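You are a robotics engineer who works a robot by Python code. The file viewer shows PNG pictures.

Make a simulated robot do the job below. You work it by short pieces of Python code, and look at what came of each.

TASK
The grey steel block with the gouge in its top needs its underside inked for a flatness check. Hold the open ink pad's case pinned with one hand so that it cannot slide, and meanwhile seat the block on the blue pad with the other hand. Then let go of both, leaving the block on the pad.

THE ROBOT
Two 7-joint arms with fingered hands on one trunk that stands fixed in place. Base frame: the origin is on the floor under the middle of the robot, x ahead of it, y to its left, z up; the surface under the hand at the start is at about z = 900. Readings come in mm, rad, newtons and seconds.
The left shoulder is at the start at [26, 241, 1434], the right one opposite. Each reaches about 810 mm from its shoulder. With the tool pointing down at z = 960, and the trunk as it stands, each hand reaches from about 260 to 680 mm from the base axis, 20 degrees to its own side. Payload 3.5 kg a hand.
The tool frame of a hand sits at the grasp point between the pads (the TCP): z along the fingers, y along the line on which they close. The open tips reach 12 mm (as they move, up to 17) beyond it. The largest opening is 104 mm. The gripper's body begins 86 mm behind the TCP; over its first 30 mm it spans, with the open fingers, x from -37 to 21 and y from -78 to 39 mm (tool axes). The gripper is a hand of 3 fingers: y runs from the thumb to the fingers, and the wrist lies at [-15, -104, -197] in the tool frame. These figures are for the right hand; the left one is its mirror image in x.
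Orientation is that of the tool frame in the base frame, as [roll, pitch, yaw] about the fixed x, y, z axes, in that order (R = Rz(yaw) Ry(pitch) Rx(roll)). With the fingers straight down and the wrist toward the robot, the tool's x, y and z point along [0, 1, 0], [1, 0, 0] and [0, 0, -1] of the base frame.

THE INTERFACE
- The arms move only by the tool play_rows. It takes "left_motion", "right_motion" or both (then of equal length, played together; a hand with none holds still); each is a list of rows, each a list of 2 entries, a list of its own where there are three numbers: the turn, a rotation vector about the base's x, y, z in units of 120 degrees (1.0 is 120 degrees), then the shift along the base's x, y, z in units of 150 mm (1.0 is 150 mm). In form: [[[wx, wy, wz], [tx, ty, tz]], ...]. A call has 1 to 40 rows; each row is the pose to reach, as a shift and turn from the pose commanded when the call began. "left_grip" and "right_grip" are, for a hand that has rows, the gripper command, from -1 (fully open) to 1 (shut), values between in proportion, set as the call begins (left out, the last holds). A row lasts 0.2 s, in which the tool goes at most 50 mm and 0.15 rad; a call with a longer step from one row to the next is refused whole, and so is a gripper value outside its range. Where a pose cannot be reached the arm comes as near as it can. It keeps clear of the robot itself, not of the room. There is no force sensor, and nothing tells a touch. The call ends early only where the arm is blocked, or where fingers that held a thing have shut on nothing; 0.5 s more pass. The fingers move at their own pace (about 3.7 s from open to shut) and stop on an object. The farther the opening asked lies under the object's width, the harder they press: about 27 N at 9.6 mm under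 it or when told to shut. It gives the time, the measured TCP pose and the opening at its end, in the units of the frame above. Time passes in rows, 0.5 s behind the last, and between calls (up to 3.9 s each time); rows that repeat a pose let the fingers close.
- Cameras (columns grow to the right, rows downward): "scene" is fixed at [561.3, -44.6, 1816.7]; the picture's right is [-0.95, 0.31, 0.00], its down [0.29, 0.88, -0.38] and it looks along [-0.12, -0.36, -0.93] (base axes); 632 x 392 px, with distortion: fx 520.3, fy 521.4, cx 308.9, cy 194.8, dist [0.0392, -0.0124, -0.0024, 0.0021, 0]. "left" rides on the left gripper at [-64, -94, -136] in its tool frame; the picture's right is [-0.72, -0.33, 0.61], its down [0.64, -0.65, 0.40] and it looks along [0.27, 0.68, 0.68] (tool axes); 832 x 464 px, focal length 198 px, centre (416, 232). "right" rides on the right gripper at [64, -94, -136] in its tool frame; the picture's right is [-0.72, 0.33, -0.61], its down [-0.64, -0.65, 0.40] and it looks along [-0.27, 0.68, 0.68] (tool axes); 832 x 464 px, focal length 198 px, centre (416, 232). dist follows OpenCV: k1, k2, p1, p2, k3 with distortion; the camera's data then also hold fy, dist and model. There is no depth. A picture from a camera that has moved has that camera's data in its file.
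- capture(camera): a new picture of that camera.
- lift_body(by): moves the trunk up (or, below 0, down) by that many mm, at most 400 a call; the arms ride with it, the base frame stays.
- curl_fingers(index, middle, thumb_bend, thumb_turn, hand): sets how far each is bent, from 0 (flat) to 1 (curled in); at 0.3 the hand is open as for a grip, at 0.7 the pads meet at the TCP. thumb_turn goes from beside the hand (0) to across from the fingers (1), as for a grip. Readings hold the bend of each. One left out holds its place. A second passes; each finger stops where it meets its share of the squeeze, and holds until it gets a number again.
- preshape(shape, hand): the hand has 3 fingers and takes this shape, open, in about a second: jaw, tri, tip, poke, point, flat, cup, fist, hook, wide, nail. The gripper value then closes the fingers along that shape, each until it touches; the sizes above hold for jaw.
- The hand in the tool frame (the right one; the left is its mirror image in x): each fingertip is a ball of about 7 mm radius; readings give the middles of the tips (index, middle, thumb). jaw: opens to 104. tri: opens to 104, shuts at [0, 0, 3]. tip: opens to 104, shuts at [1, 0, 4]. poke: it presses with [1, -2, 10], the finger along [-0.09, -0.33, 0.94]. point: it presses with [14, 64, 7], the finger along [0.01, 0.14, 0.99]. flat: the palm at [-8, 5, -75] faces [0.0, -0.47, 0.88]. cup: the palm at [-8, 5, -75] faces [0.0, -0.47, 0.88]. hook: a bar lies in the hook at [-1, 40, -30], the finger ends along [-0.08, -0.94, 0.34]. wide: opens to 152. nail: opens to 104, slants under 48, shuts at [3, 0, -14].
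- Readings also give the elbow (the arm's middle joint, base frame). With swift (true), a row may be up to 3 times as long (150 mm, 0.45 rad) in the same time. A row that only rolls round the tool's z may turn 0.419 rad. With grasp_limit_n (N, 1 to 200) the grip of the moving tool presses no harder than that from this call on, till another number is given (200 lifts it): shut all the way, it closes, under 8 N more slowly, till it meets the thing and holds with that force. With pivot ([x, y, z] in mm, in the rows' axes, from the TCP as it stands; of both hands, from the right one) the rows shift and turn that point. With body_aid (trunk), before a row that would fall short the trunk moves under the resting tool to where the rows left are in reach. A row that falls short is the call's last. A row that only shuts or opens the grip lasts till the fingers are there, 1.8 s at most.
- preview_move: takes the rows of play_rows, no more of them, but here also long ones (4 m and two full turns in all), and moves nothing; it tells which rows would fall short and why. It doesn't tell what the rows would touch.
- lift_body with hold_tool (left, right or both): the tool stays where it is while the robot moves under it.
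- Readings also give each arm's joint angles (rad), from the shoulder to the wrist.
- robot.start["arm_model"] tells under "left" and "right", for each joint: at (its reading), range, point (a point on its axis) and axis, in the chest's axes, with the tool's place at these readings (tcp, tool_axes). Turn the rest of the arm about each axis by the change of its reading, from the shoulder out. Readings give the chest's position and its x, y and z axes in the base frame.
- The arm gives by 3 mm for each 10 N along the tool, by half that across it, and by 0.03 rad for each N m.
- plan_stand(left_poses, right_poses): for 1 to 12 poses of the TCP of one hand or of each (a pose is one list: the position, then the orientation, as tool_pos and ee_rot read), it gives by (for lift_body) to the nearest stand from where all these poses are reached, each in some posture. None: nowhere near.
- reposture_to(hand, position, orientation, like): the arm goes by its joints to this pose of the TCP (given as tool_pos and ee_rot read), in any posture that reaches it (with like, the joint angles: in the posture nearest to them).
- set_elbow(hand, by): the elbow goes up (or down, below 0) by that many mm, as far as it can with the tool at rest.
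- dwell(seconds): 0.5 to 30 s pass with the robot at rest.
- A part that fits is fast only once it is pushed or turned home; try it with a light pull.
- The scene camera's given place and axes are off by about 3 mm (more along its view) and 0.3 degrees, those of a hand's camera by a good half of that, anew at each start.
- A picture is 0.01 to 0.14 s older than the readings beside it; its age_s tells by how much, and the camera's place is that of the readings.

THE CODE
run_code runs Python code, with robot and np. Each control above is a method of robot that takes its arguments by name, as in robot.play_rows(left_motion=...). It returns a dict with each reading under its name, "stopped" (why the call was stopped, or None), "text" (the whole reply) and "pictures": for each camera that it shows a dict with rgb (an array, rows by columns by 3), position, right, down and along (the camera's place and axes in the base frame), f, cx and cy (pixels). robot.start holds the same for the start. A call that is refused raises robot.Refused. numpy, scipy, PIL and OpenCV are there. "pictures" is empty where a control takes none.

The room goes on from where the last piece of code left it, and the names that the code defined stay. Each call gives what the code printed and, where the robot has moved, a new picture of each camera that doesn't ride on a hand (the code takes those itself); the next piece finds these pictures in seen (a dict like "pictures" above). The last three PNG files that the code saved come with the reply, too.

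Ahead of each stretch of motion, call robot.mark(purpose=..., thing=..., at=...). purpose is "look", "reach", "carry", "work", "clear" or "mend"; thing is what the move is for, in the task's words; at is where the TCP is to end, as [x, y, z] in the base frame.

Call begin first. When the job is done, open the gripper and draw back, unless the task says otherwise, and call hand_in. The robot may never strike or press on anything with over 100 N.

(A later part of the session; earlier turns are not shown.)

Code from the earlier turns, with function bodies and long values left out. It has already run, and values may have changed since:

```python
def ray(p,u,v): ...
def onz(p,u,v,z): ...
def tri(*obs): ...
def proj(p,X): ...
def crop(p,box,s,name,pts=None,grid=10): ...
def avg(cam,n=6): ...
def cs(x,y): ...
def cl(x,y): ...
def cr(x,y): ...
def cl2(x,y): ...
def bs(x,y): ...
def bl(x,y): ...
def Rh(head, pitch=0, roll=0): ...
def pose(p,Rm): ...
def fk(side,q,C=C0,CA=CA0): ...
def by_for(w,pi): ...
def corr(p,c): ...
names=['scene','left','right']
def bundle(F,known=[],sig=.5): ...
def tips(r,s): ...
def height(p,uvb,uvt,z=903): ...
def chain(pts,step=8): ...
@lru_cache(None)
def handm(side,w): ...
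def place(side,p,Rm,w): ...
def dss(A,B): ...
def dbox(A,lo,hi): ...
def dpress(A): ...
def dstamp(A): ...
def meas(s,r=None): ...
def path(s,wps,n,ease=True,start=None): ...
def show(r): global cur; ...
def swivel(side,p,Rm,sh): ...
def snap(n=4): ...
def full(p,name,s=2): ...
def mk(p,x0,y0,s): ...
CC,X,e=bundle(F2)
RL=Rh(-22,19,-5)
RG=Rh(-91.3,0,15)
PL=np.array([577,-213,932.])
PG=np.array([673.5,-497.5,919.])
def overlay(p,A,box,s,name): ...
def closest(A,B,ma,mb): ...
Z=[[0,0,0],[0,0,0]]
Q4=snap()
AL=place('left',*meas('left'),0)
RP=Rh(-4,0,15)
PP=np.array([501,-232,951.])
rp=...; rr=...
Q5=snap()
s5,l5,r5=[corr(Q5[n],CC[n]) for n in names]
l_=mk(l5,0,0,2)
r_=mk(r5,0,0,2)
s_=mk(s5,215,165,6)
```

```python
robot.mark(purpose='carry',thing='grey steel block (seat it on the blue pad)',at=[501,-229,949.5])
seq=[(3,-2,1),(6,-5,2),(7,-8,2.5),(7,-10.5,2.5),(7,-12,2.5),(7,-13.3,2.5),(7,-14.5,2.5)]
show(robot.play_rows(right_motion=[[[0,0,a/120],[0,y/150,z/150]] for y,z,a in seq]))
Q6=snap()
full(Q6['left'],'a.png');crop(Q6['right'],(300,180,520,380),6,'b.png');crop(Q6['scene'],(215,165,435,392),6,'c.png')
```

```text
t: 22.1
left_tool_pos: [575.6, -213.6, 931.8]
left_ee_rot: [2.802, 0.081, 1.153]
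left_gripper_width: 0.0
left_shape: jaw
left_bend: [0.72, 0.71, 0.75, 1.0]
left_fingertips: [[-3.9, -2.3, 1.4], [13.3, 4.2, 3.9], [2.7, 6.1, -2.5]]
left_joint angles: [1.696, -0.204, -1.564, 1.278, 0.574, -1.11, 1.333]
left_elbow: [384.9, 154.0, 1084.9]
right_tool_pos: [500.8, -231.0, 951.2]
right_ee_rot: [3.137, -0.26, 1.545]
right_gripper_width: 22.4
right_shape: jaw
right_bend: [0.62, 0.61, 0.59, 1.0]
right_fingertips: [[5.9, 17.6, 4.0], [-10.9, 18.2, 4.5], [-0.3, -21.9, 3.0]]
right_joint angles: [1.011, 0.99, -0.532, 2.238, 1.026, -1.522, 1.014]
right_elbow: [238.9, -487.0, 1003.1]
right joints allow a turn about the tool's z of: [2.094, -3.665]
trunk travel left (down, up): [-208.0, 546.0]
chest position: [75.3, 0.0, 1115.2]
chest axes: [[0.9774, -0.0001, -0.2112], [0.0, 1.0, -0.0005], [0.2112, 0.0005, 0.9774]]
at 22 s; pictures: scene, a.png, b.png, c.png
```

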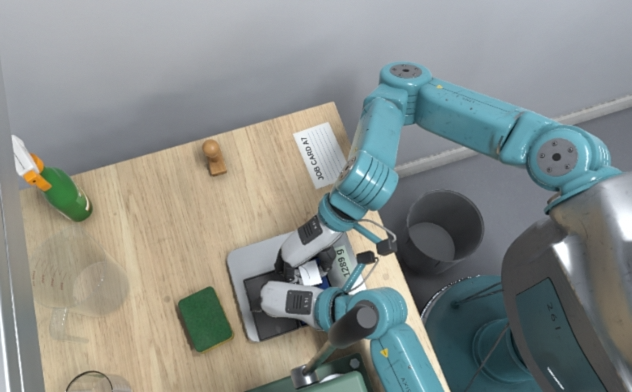

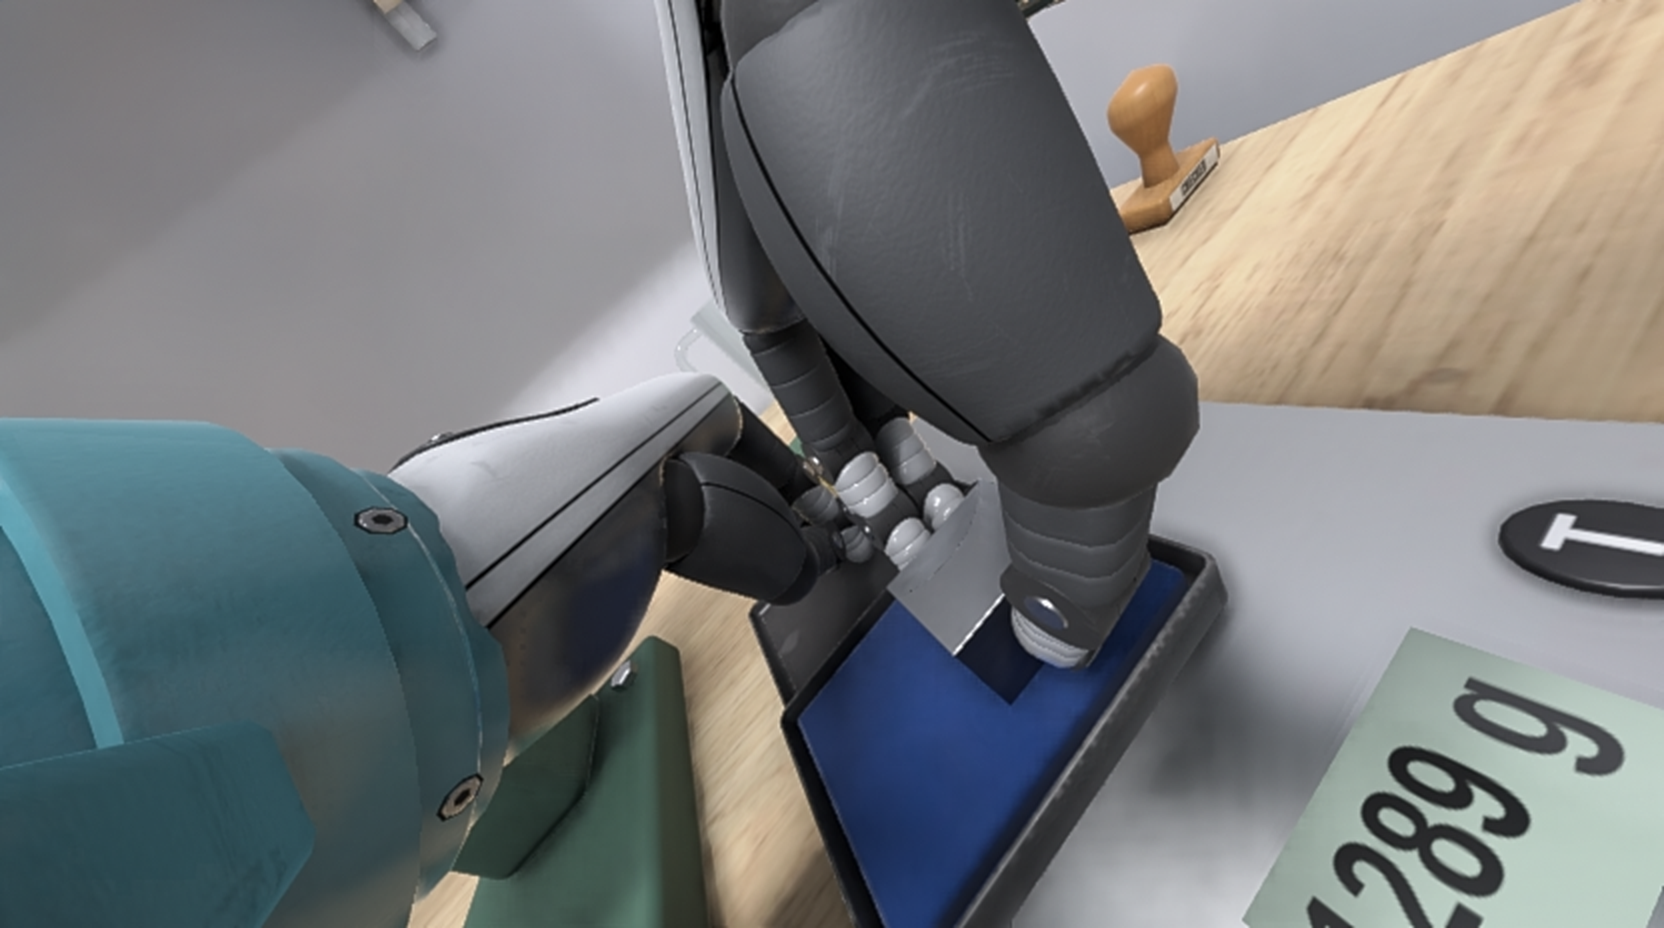

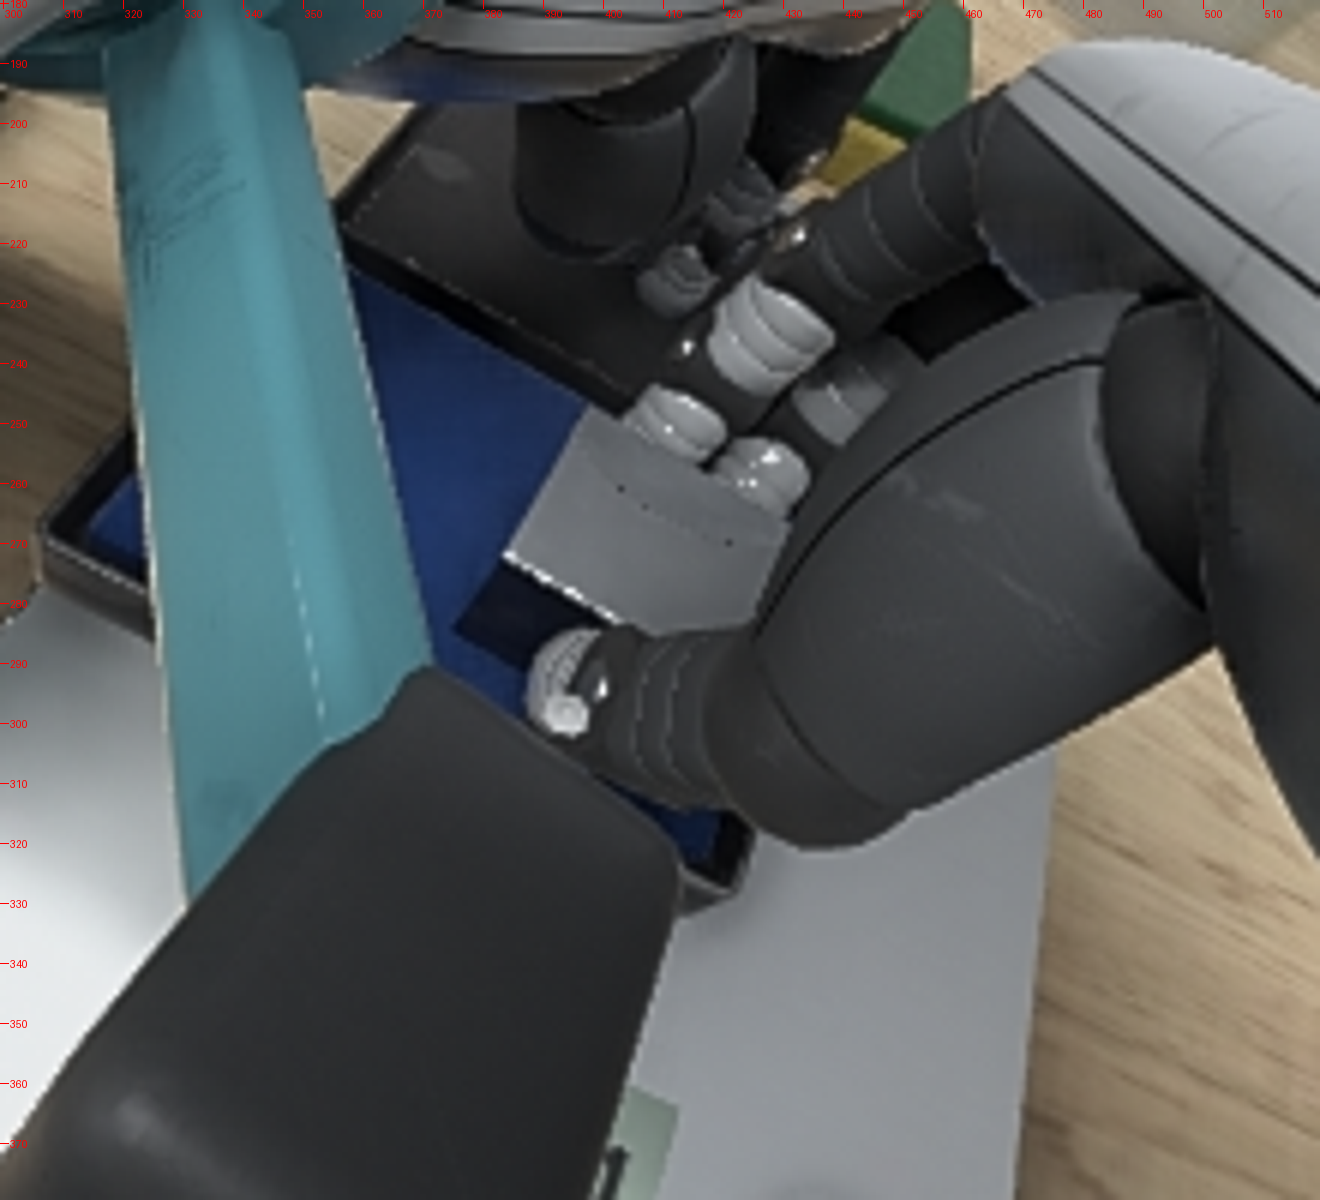

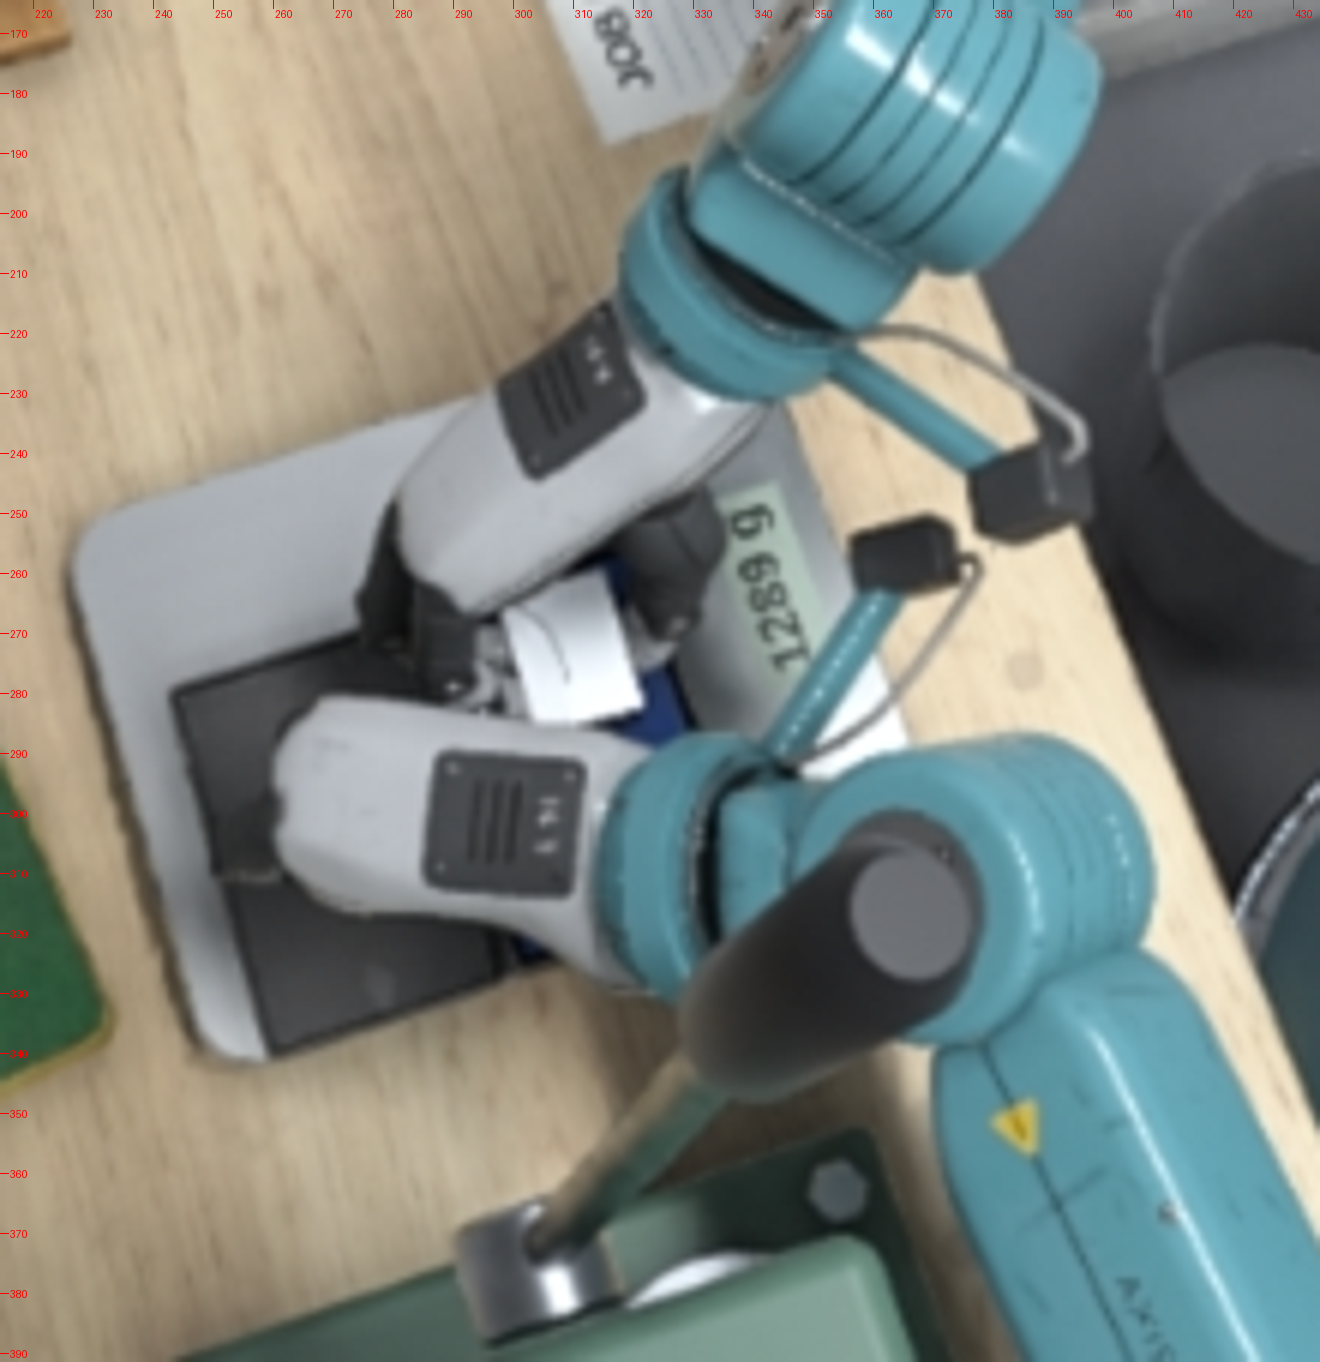

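```python
s6,l6,r6=[corr(Q6[n],CC[n]) for n in names]
l_=mk(l6,0,0,2);r_=mk(r6,300,180,6);s_=mk(s6,215,165,6)
print('top near left',tri(l_(955,655),r_(502,556),s_(645,708)),'top far left',tri(l_(886,587),r_(589,403)))
print('top near right',onz(*s_(603,568),957.5),'bottom near left',onz(*l_(1012,705),932))
st=(np.array([501,-229,949.5]),Rh(-1.5,0,15));sl=(PL+[0,0,-2.5],RL)
rr,rp=path('right',[((501,-236,975),st[1]),((497,-275,1010),st[1]),((480,-390,1040),st[1])],12,start=st)
lr,lp=path('left',[(PL+[0,0,15],RL),((560,-208,985),RL),((490,-180,1040),RL)],11,start=sl)
rr=[Z]*4+rr+[rr[-1]]*3;rp=[st]*4+rp+[rp[-1]]*3
lr=[Z]*8+lr;lp=[sl]*8+lp
for A,B in zip(lp,rp):
    a_=place('left',*A,0);b_=place('right',*B,44)
    print(A[0].round(),B[0].round(),round(dpress(a_)),round(dss(a_,b_)),round(dstamp(b_)),round(dbox(a_,(485,-254,932),(516,-212,958))),round(dbox(b_,(485,-254,932),(516,-212,958))))
print(robot.preview_move(left_motion=lr,right_motion=rr)['text'])
```

```text
top near left (array([ 485.7, -211.6,  958.8]), [0.9, 0.6, 0.5]) top far left (array([ 518.7, -213.1,  953.8]), [0.3, 0.3])
top near right [ 484.02029714 -252.82725248  957.5       ] bottom near left [ 485.58017346 -212.69182531  932.        ]
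right max step 22.1 0.0
left max step 18.2 0.0
[ 577. -213.  930.] [ 501. -229.  950.] 34 8 228 20 6
[ 577. -213.  930.] [ 501. -229.  950.] 34 8 228 20 6
[ 577. -213.  930.] [ 501. -229.  950.] 34 8 228 20 6
[ 577. -213.  930.] [ 501. -229.  950.] 34 8 228 20 6
[ 577. -213.  930.] [ 501. -230.  958.] 34 9 229 20 6
[ 577. -213.  930.] [ 501. -234.  970.] 34 12 230 20 8
[ 577. -213.  930.] [ 501. -241.  983.] 34 17 228 20 16
[ 577. -213.  930.] [ 499. -255.  997.] 34 29 221 20 29
[ 577. -213.  937.] [ 497. -273. 1009.] 34 47 210 23 45
[ 577. -213.  947.] [ 495. -292. 1018.] 34 64 198 28 59
[ 574. -212.  961.] [ 492. -312. 1026.] 35 83 184 31 77
[ 566. -210.  976.] [ 489. -332. 1032.] 39 101 171 34 95
[ 556. -207.  990.] [ 486. -351. 1036.] 44 115 159 38 112
[ 545. -203. 1004.] [ 484. -368. 1039.] 49 125 149 41 127
[ 532. -198. 1016.] [ 481. -381. 1040.] 54 136 141 49 138
[ 519. -192. 1025.] [ 480. -390. 1040.] 58 146 136 59 145
[ 507. -187. 1033.] [ 480. -390. 1040.] 62 149 136 67 145
[ 497. -183. 1037.] [ 480. -390. 1040.] 66 154 136 73 145
[ 490. -180. 1040.] [ 480. -390. 1040.] 68 157 136 77 145
every row is in reach
left fingertips at the last pose, as now bent (base frame): [[488.0, -184.0, 1037.0], [500.0, -171.0, 1036.0], [496.0, -179.0, 1044.0]]
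right fingertips at the last pose, as now bent (base frame): [[499.0, -384.0, 1037.0], [498.0, -401.0, 1033.0], [459.0, -389.0, 1037.0]]
at 22 s; pictures: scene
```

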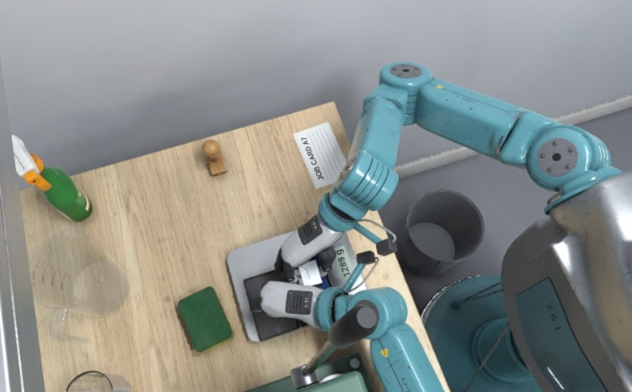

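```python
robot.mark(purpose='clear',thing='grey steel block and ink pad case',at=[485,-390,1040])
rr,rp=path('right',[((501,-236,975),st[1]),((497,-275,1010),st[1]),((493,-320,1026),st[1])],8,start=st)
lr,lp=path('left',[(PL+[0,0,15],RL),((564,-209,982),RL)],4,start=sl)
r=robot.play_rows(left_motion=[Z]*8+lr,right_motion=[Z]*4+rr,right_grip=0.15);show(r)
if not r['stopped']:
    rr2,_=path('right',[((485,-390,1040),st[1])],6,start=rp[-1])
    lr2,_=path('left',[((490,-178,1045),RL)],6,start=lp[-1])
    show(robot.play_rows(left_motion=lr2,right_motion=rr2,left_grip=-1,right_grip=-1))
Q7=snap()
full(Q7['left'],'a.png');full(Q7['right'],'b.png');full(Q7['scene'],'c.png',3)
```

```text
right max step 22.6 0.0
left max step 17.6 0.0
t: 26.7
left_tool_pos: [565.1, -209.7, 981.3]
left_ee_rot: [2.809, 0.083, 1.154]
left_gripper_width: 4.0
left_shape: jaw
left_bend: [0.7, 0.72, 0.64, 1.0]
left_fingertips: [[-8.8, 2.1, 4.1], [11.1, 0.4, 2.9], [1.4, -1.5, -4.3]]
left_joint angles: [1.787, -0.183, -1.501, 1.349, 0.663, -1.196, 1.309]
left_elbow: [387.9, 157.7, 1112.0]
right_tool_pos: [492.4, -321.0, 1024.8]
right_ee_rot: [3.137, -0.26, 1.544]
right_gripper_width: 41.9
right_shape: jaw
right_bend: [0.53, 0.53, 0.54, 1.0]
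right_fingertips: [[6.9, 28.7, 4.2], [-10.8, 29.2, 3.8], [-0.4, -30.0, 2.7]]
right_joint angles: [1.047, 1.203, -0.309, 2.101, 1.347, -1.532, 0.787]
right_elbow: [203.2, -517.1, 1053.1]
left joints allow a turn about the tool's z of: [1.571, -0.524]
right joints allow a turn about the tool's z of: [2.793, -3.142]
trunk travel left (down, up): [-208.0, 546.0]
chest position: [76.0, -0.3, 1114.7]
chest axes: [[0.9773, 0.0, -0.2121], [0.0, 1.0, 0.0], [0.2121, 0.0, 0.9773]]
right max step 15.9 0.0
left max step 22.5 0.0
t: 28.4
left_tool_pos: [490.0, -178.9, 1043.9]
left_ee_rot: [2.807, 0.084, 1.157]
left_gripper_width: 96.6
left_shape: jaw
left_bend: [0.3, 0.3, 0.36, 0.97]
left_fingertips: [[-7.0, 57.8, 2.9], [10.9, 59.3, 4.1], [1.4, -59.7, 1.1]]
left_joint angles: [2.023, -0.073, -1.499, 1.709, 0.848, -1.375, 1.515]
left_elbow: [386.8, 190.6, 1181.5]
right_tool_pos: [484.7, -392.2, 1038.3]
right_ee_rot: [3.138, -0.261, 1.545]
right_gripper_width: 95.7
right_shape: jaw
right_bend: [0.31, 0.3, 0.34, 0.97]
right_fingertips: [[6.4, 57.8, 2.4], [-11.4, 58.3, 3.7], [-0.1, -59.7, 1.4]]
right_joint angles: [0.857, 1.414, -0.143, 1.958, 1.538, -1.401, 0.564]
right_elbow: [148.2, -538.3, 1084.9]
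left joints allow a turn about the tool's z of: [2.269, -0.873]
right joints allow a turn about the tool's z of: [2.618, -1.745]
trunk travel left (down, up): [-208.0, 546.0]
chest position: [76.2, -0.3, 1114.5]
chest axes: [[0.9772, 0.0, -0.2124], [0.0, 1.0, 0.0], [0.2124, 0.0, 0.9772]]
at 35 s; pictures: scene, a.png, b.png, c.png
```

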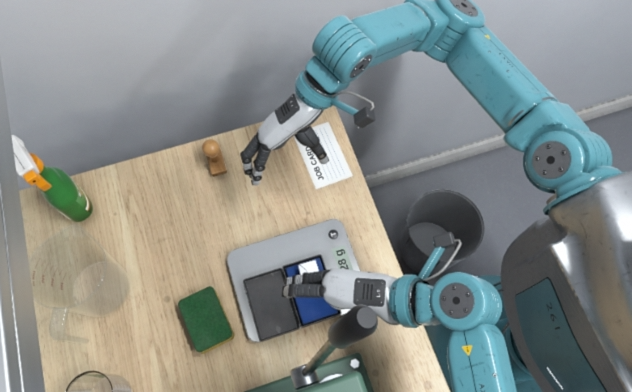

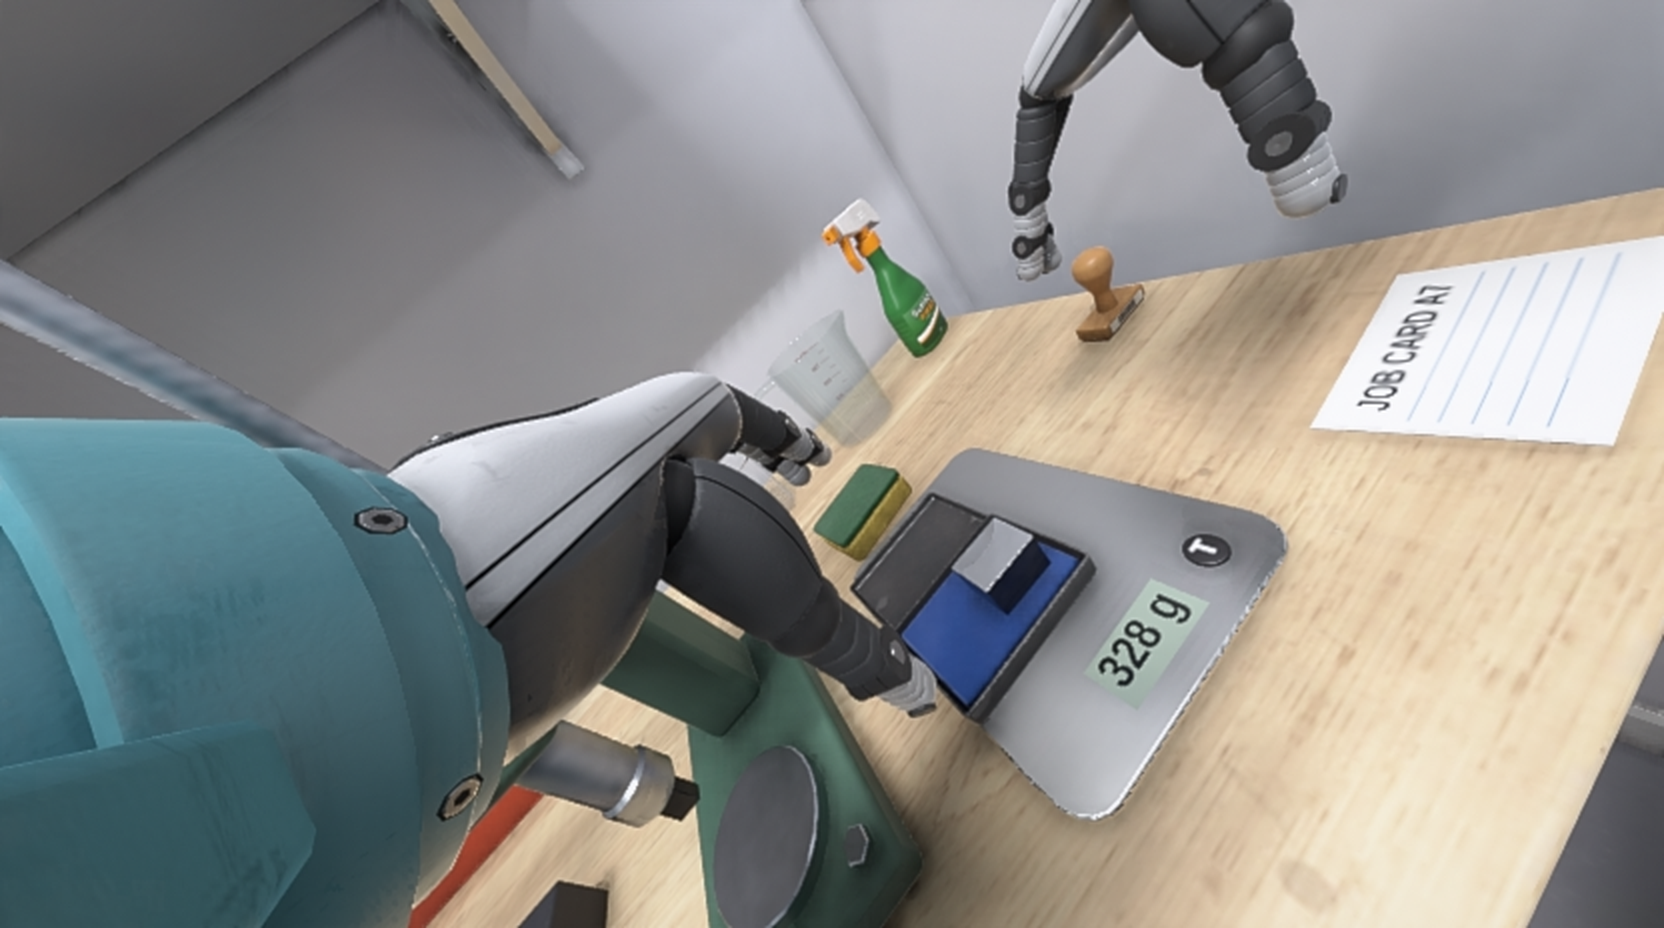

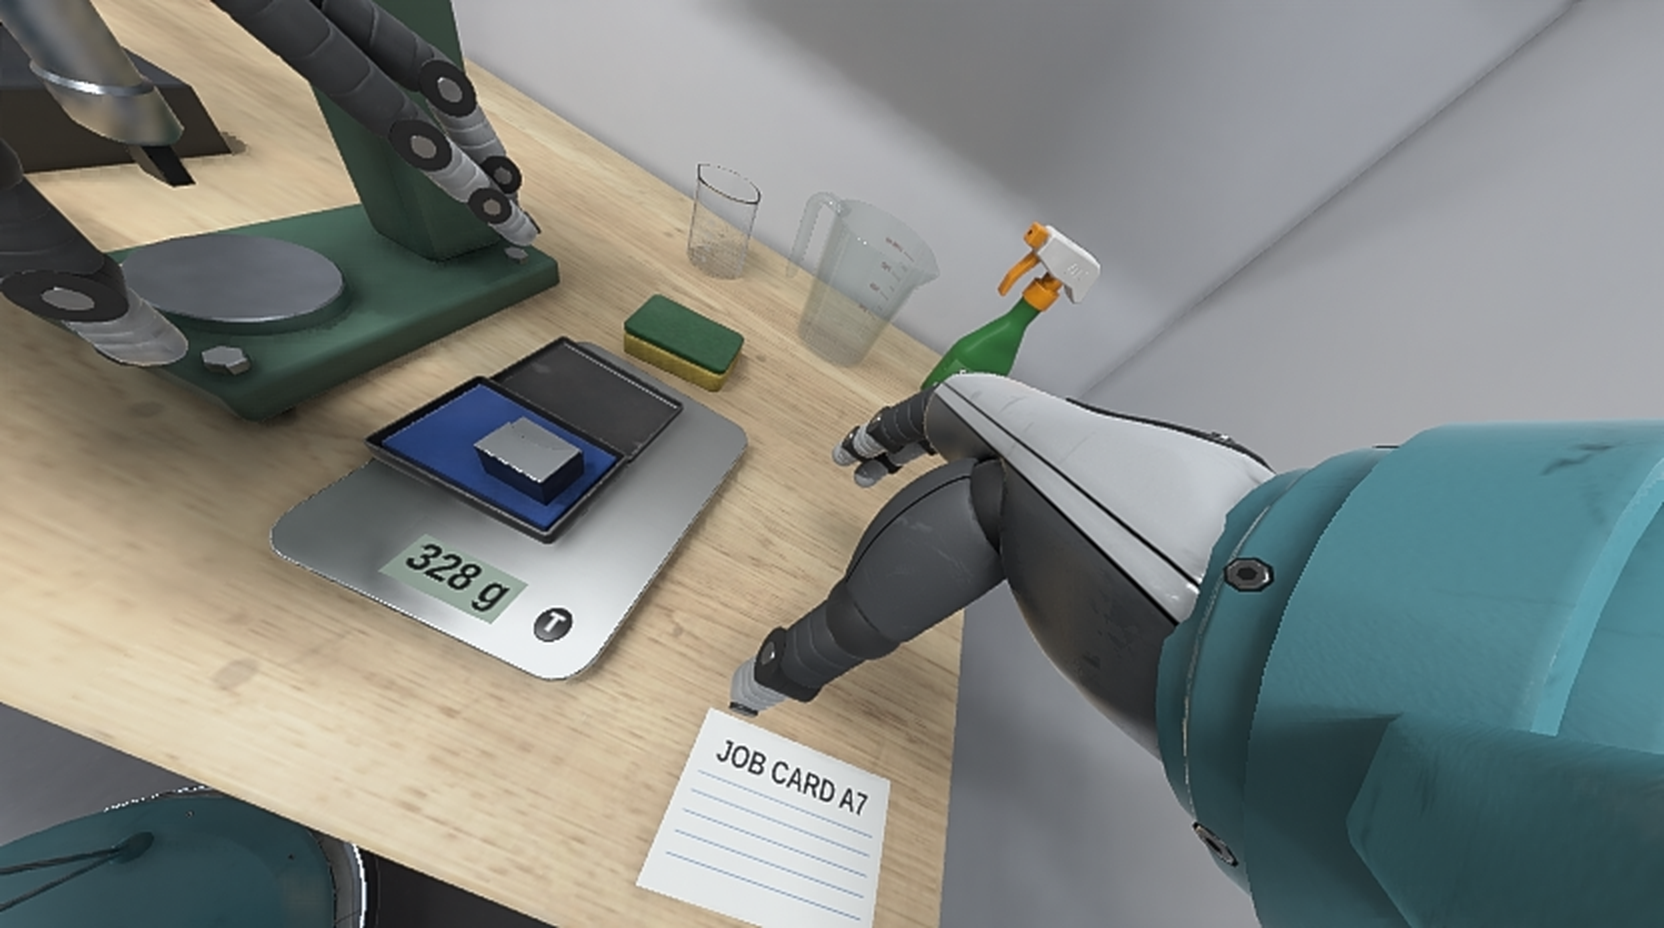

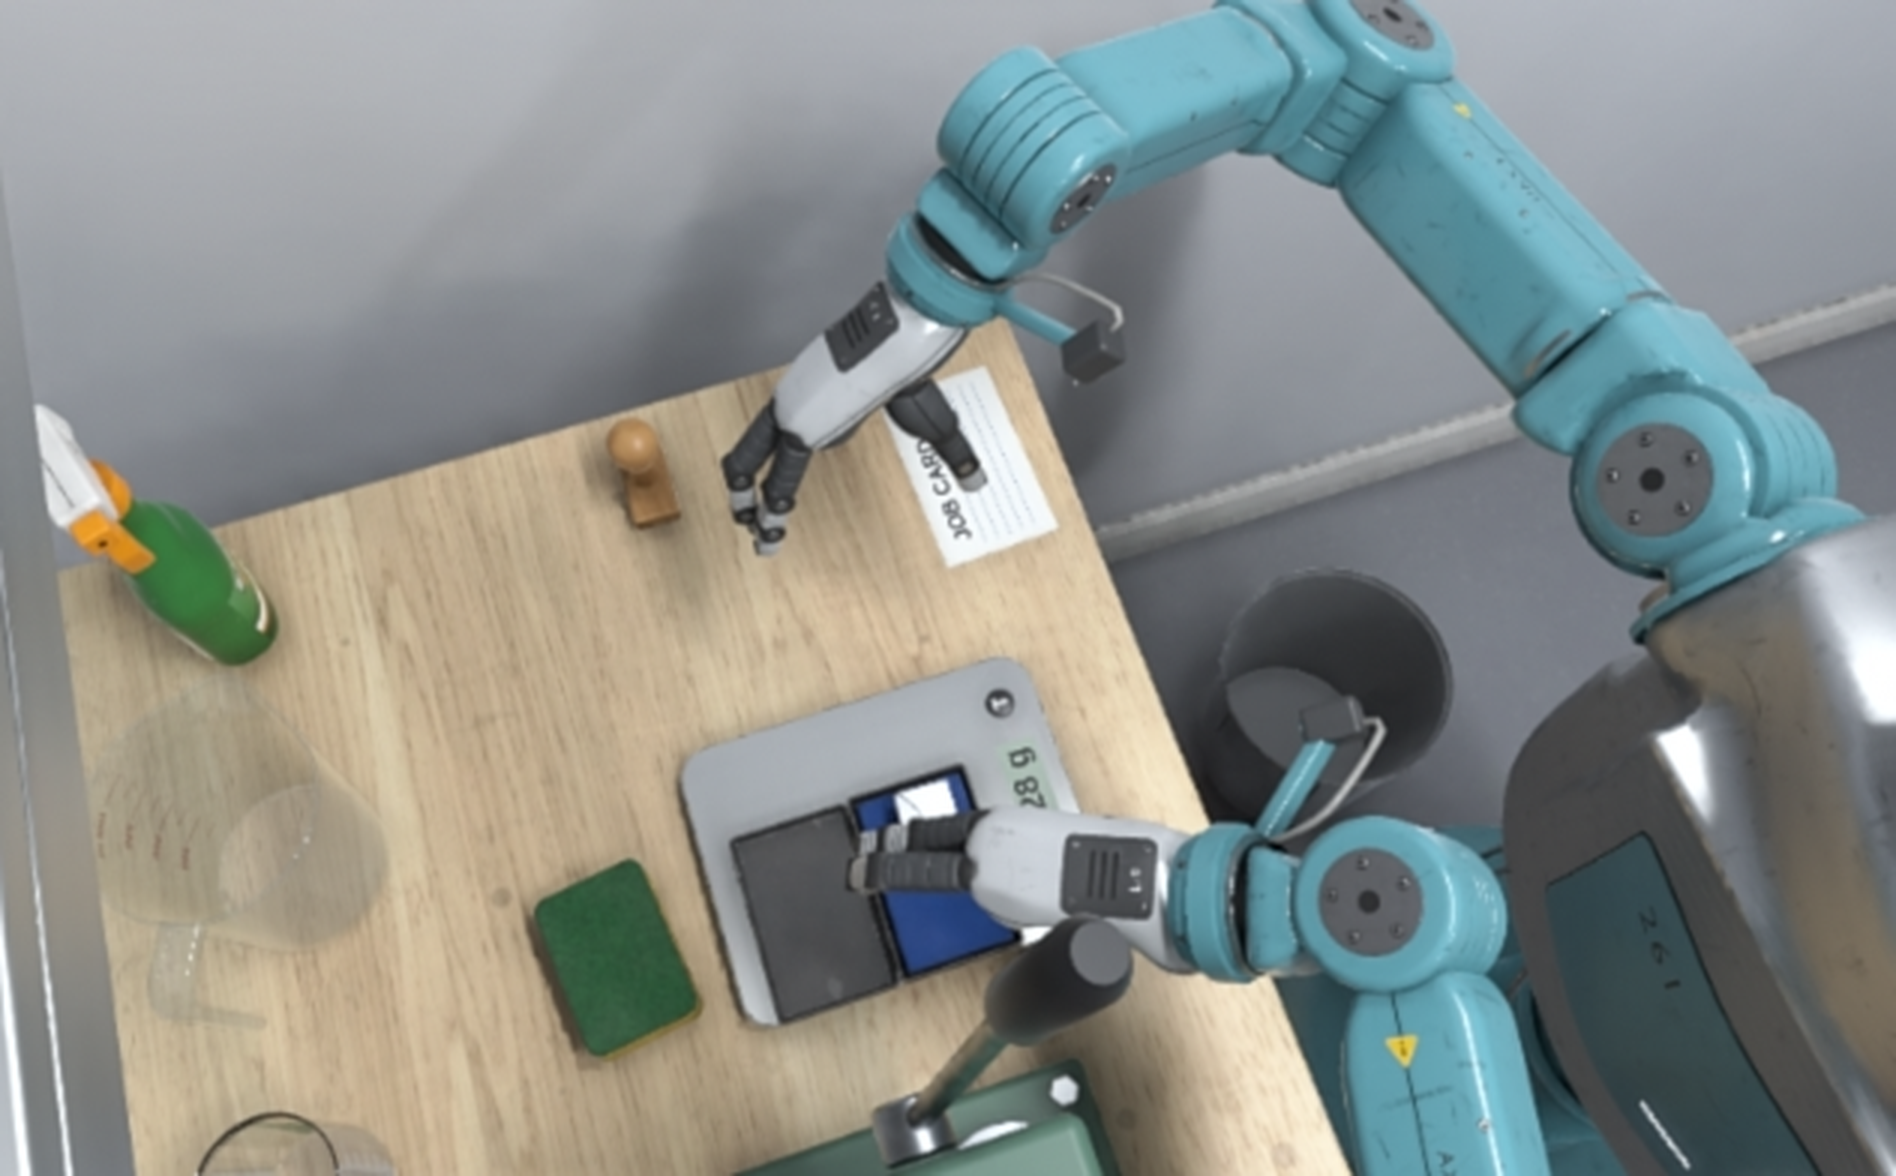

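Request:
hand_in()

```text
Handed in.
```

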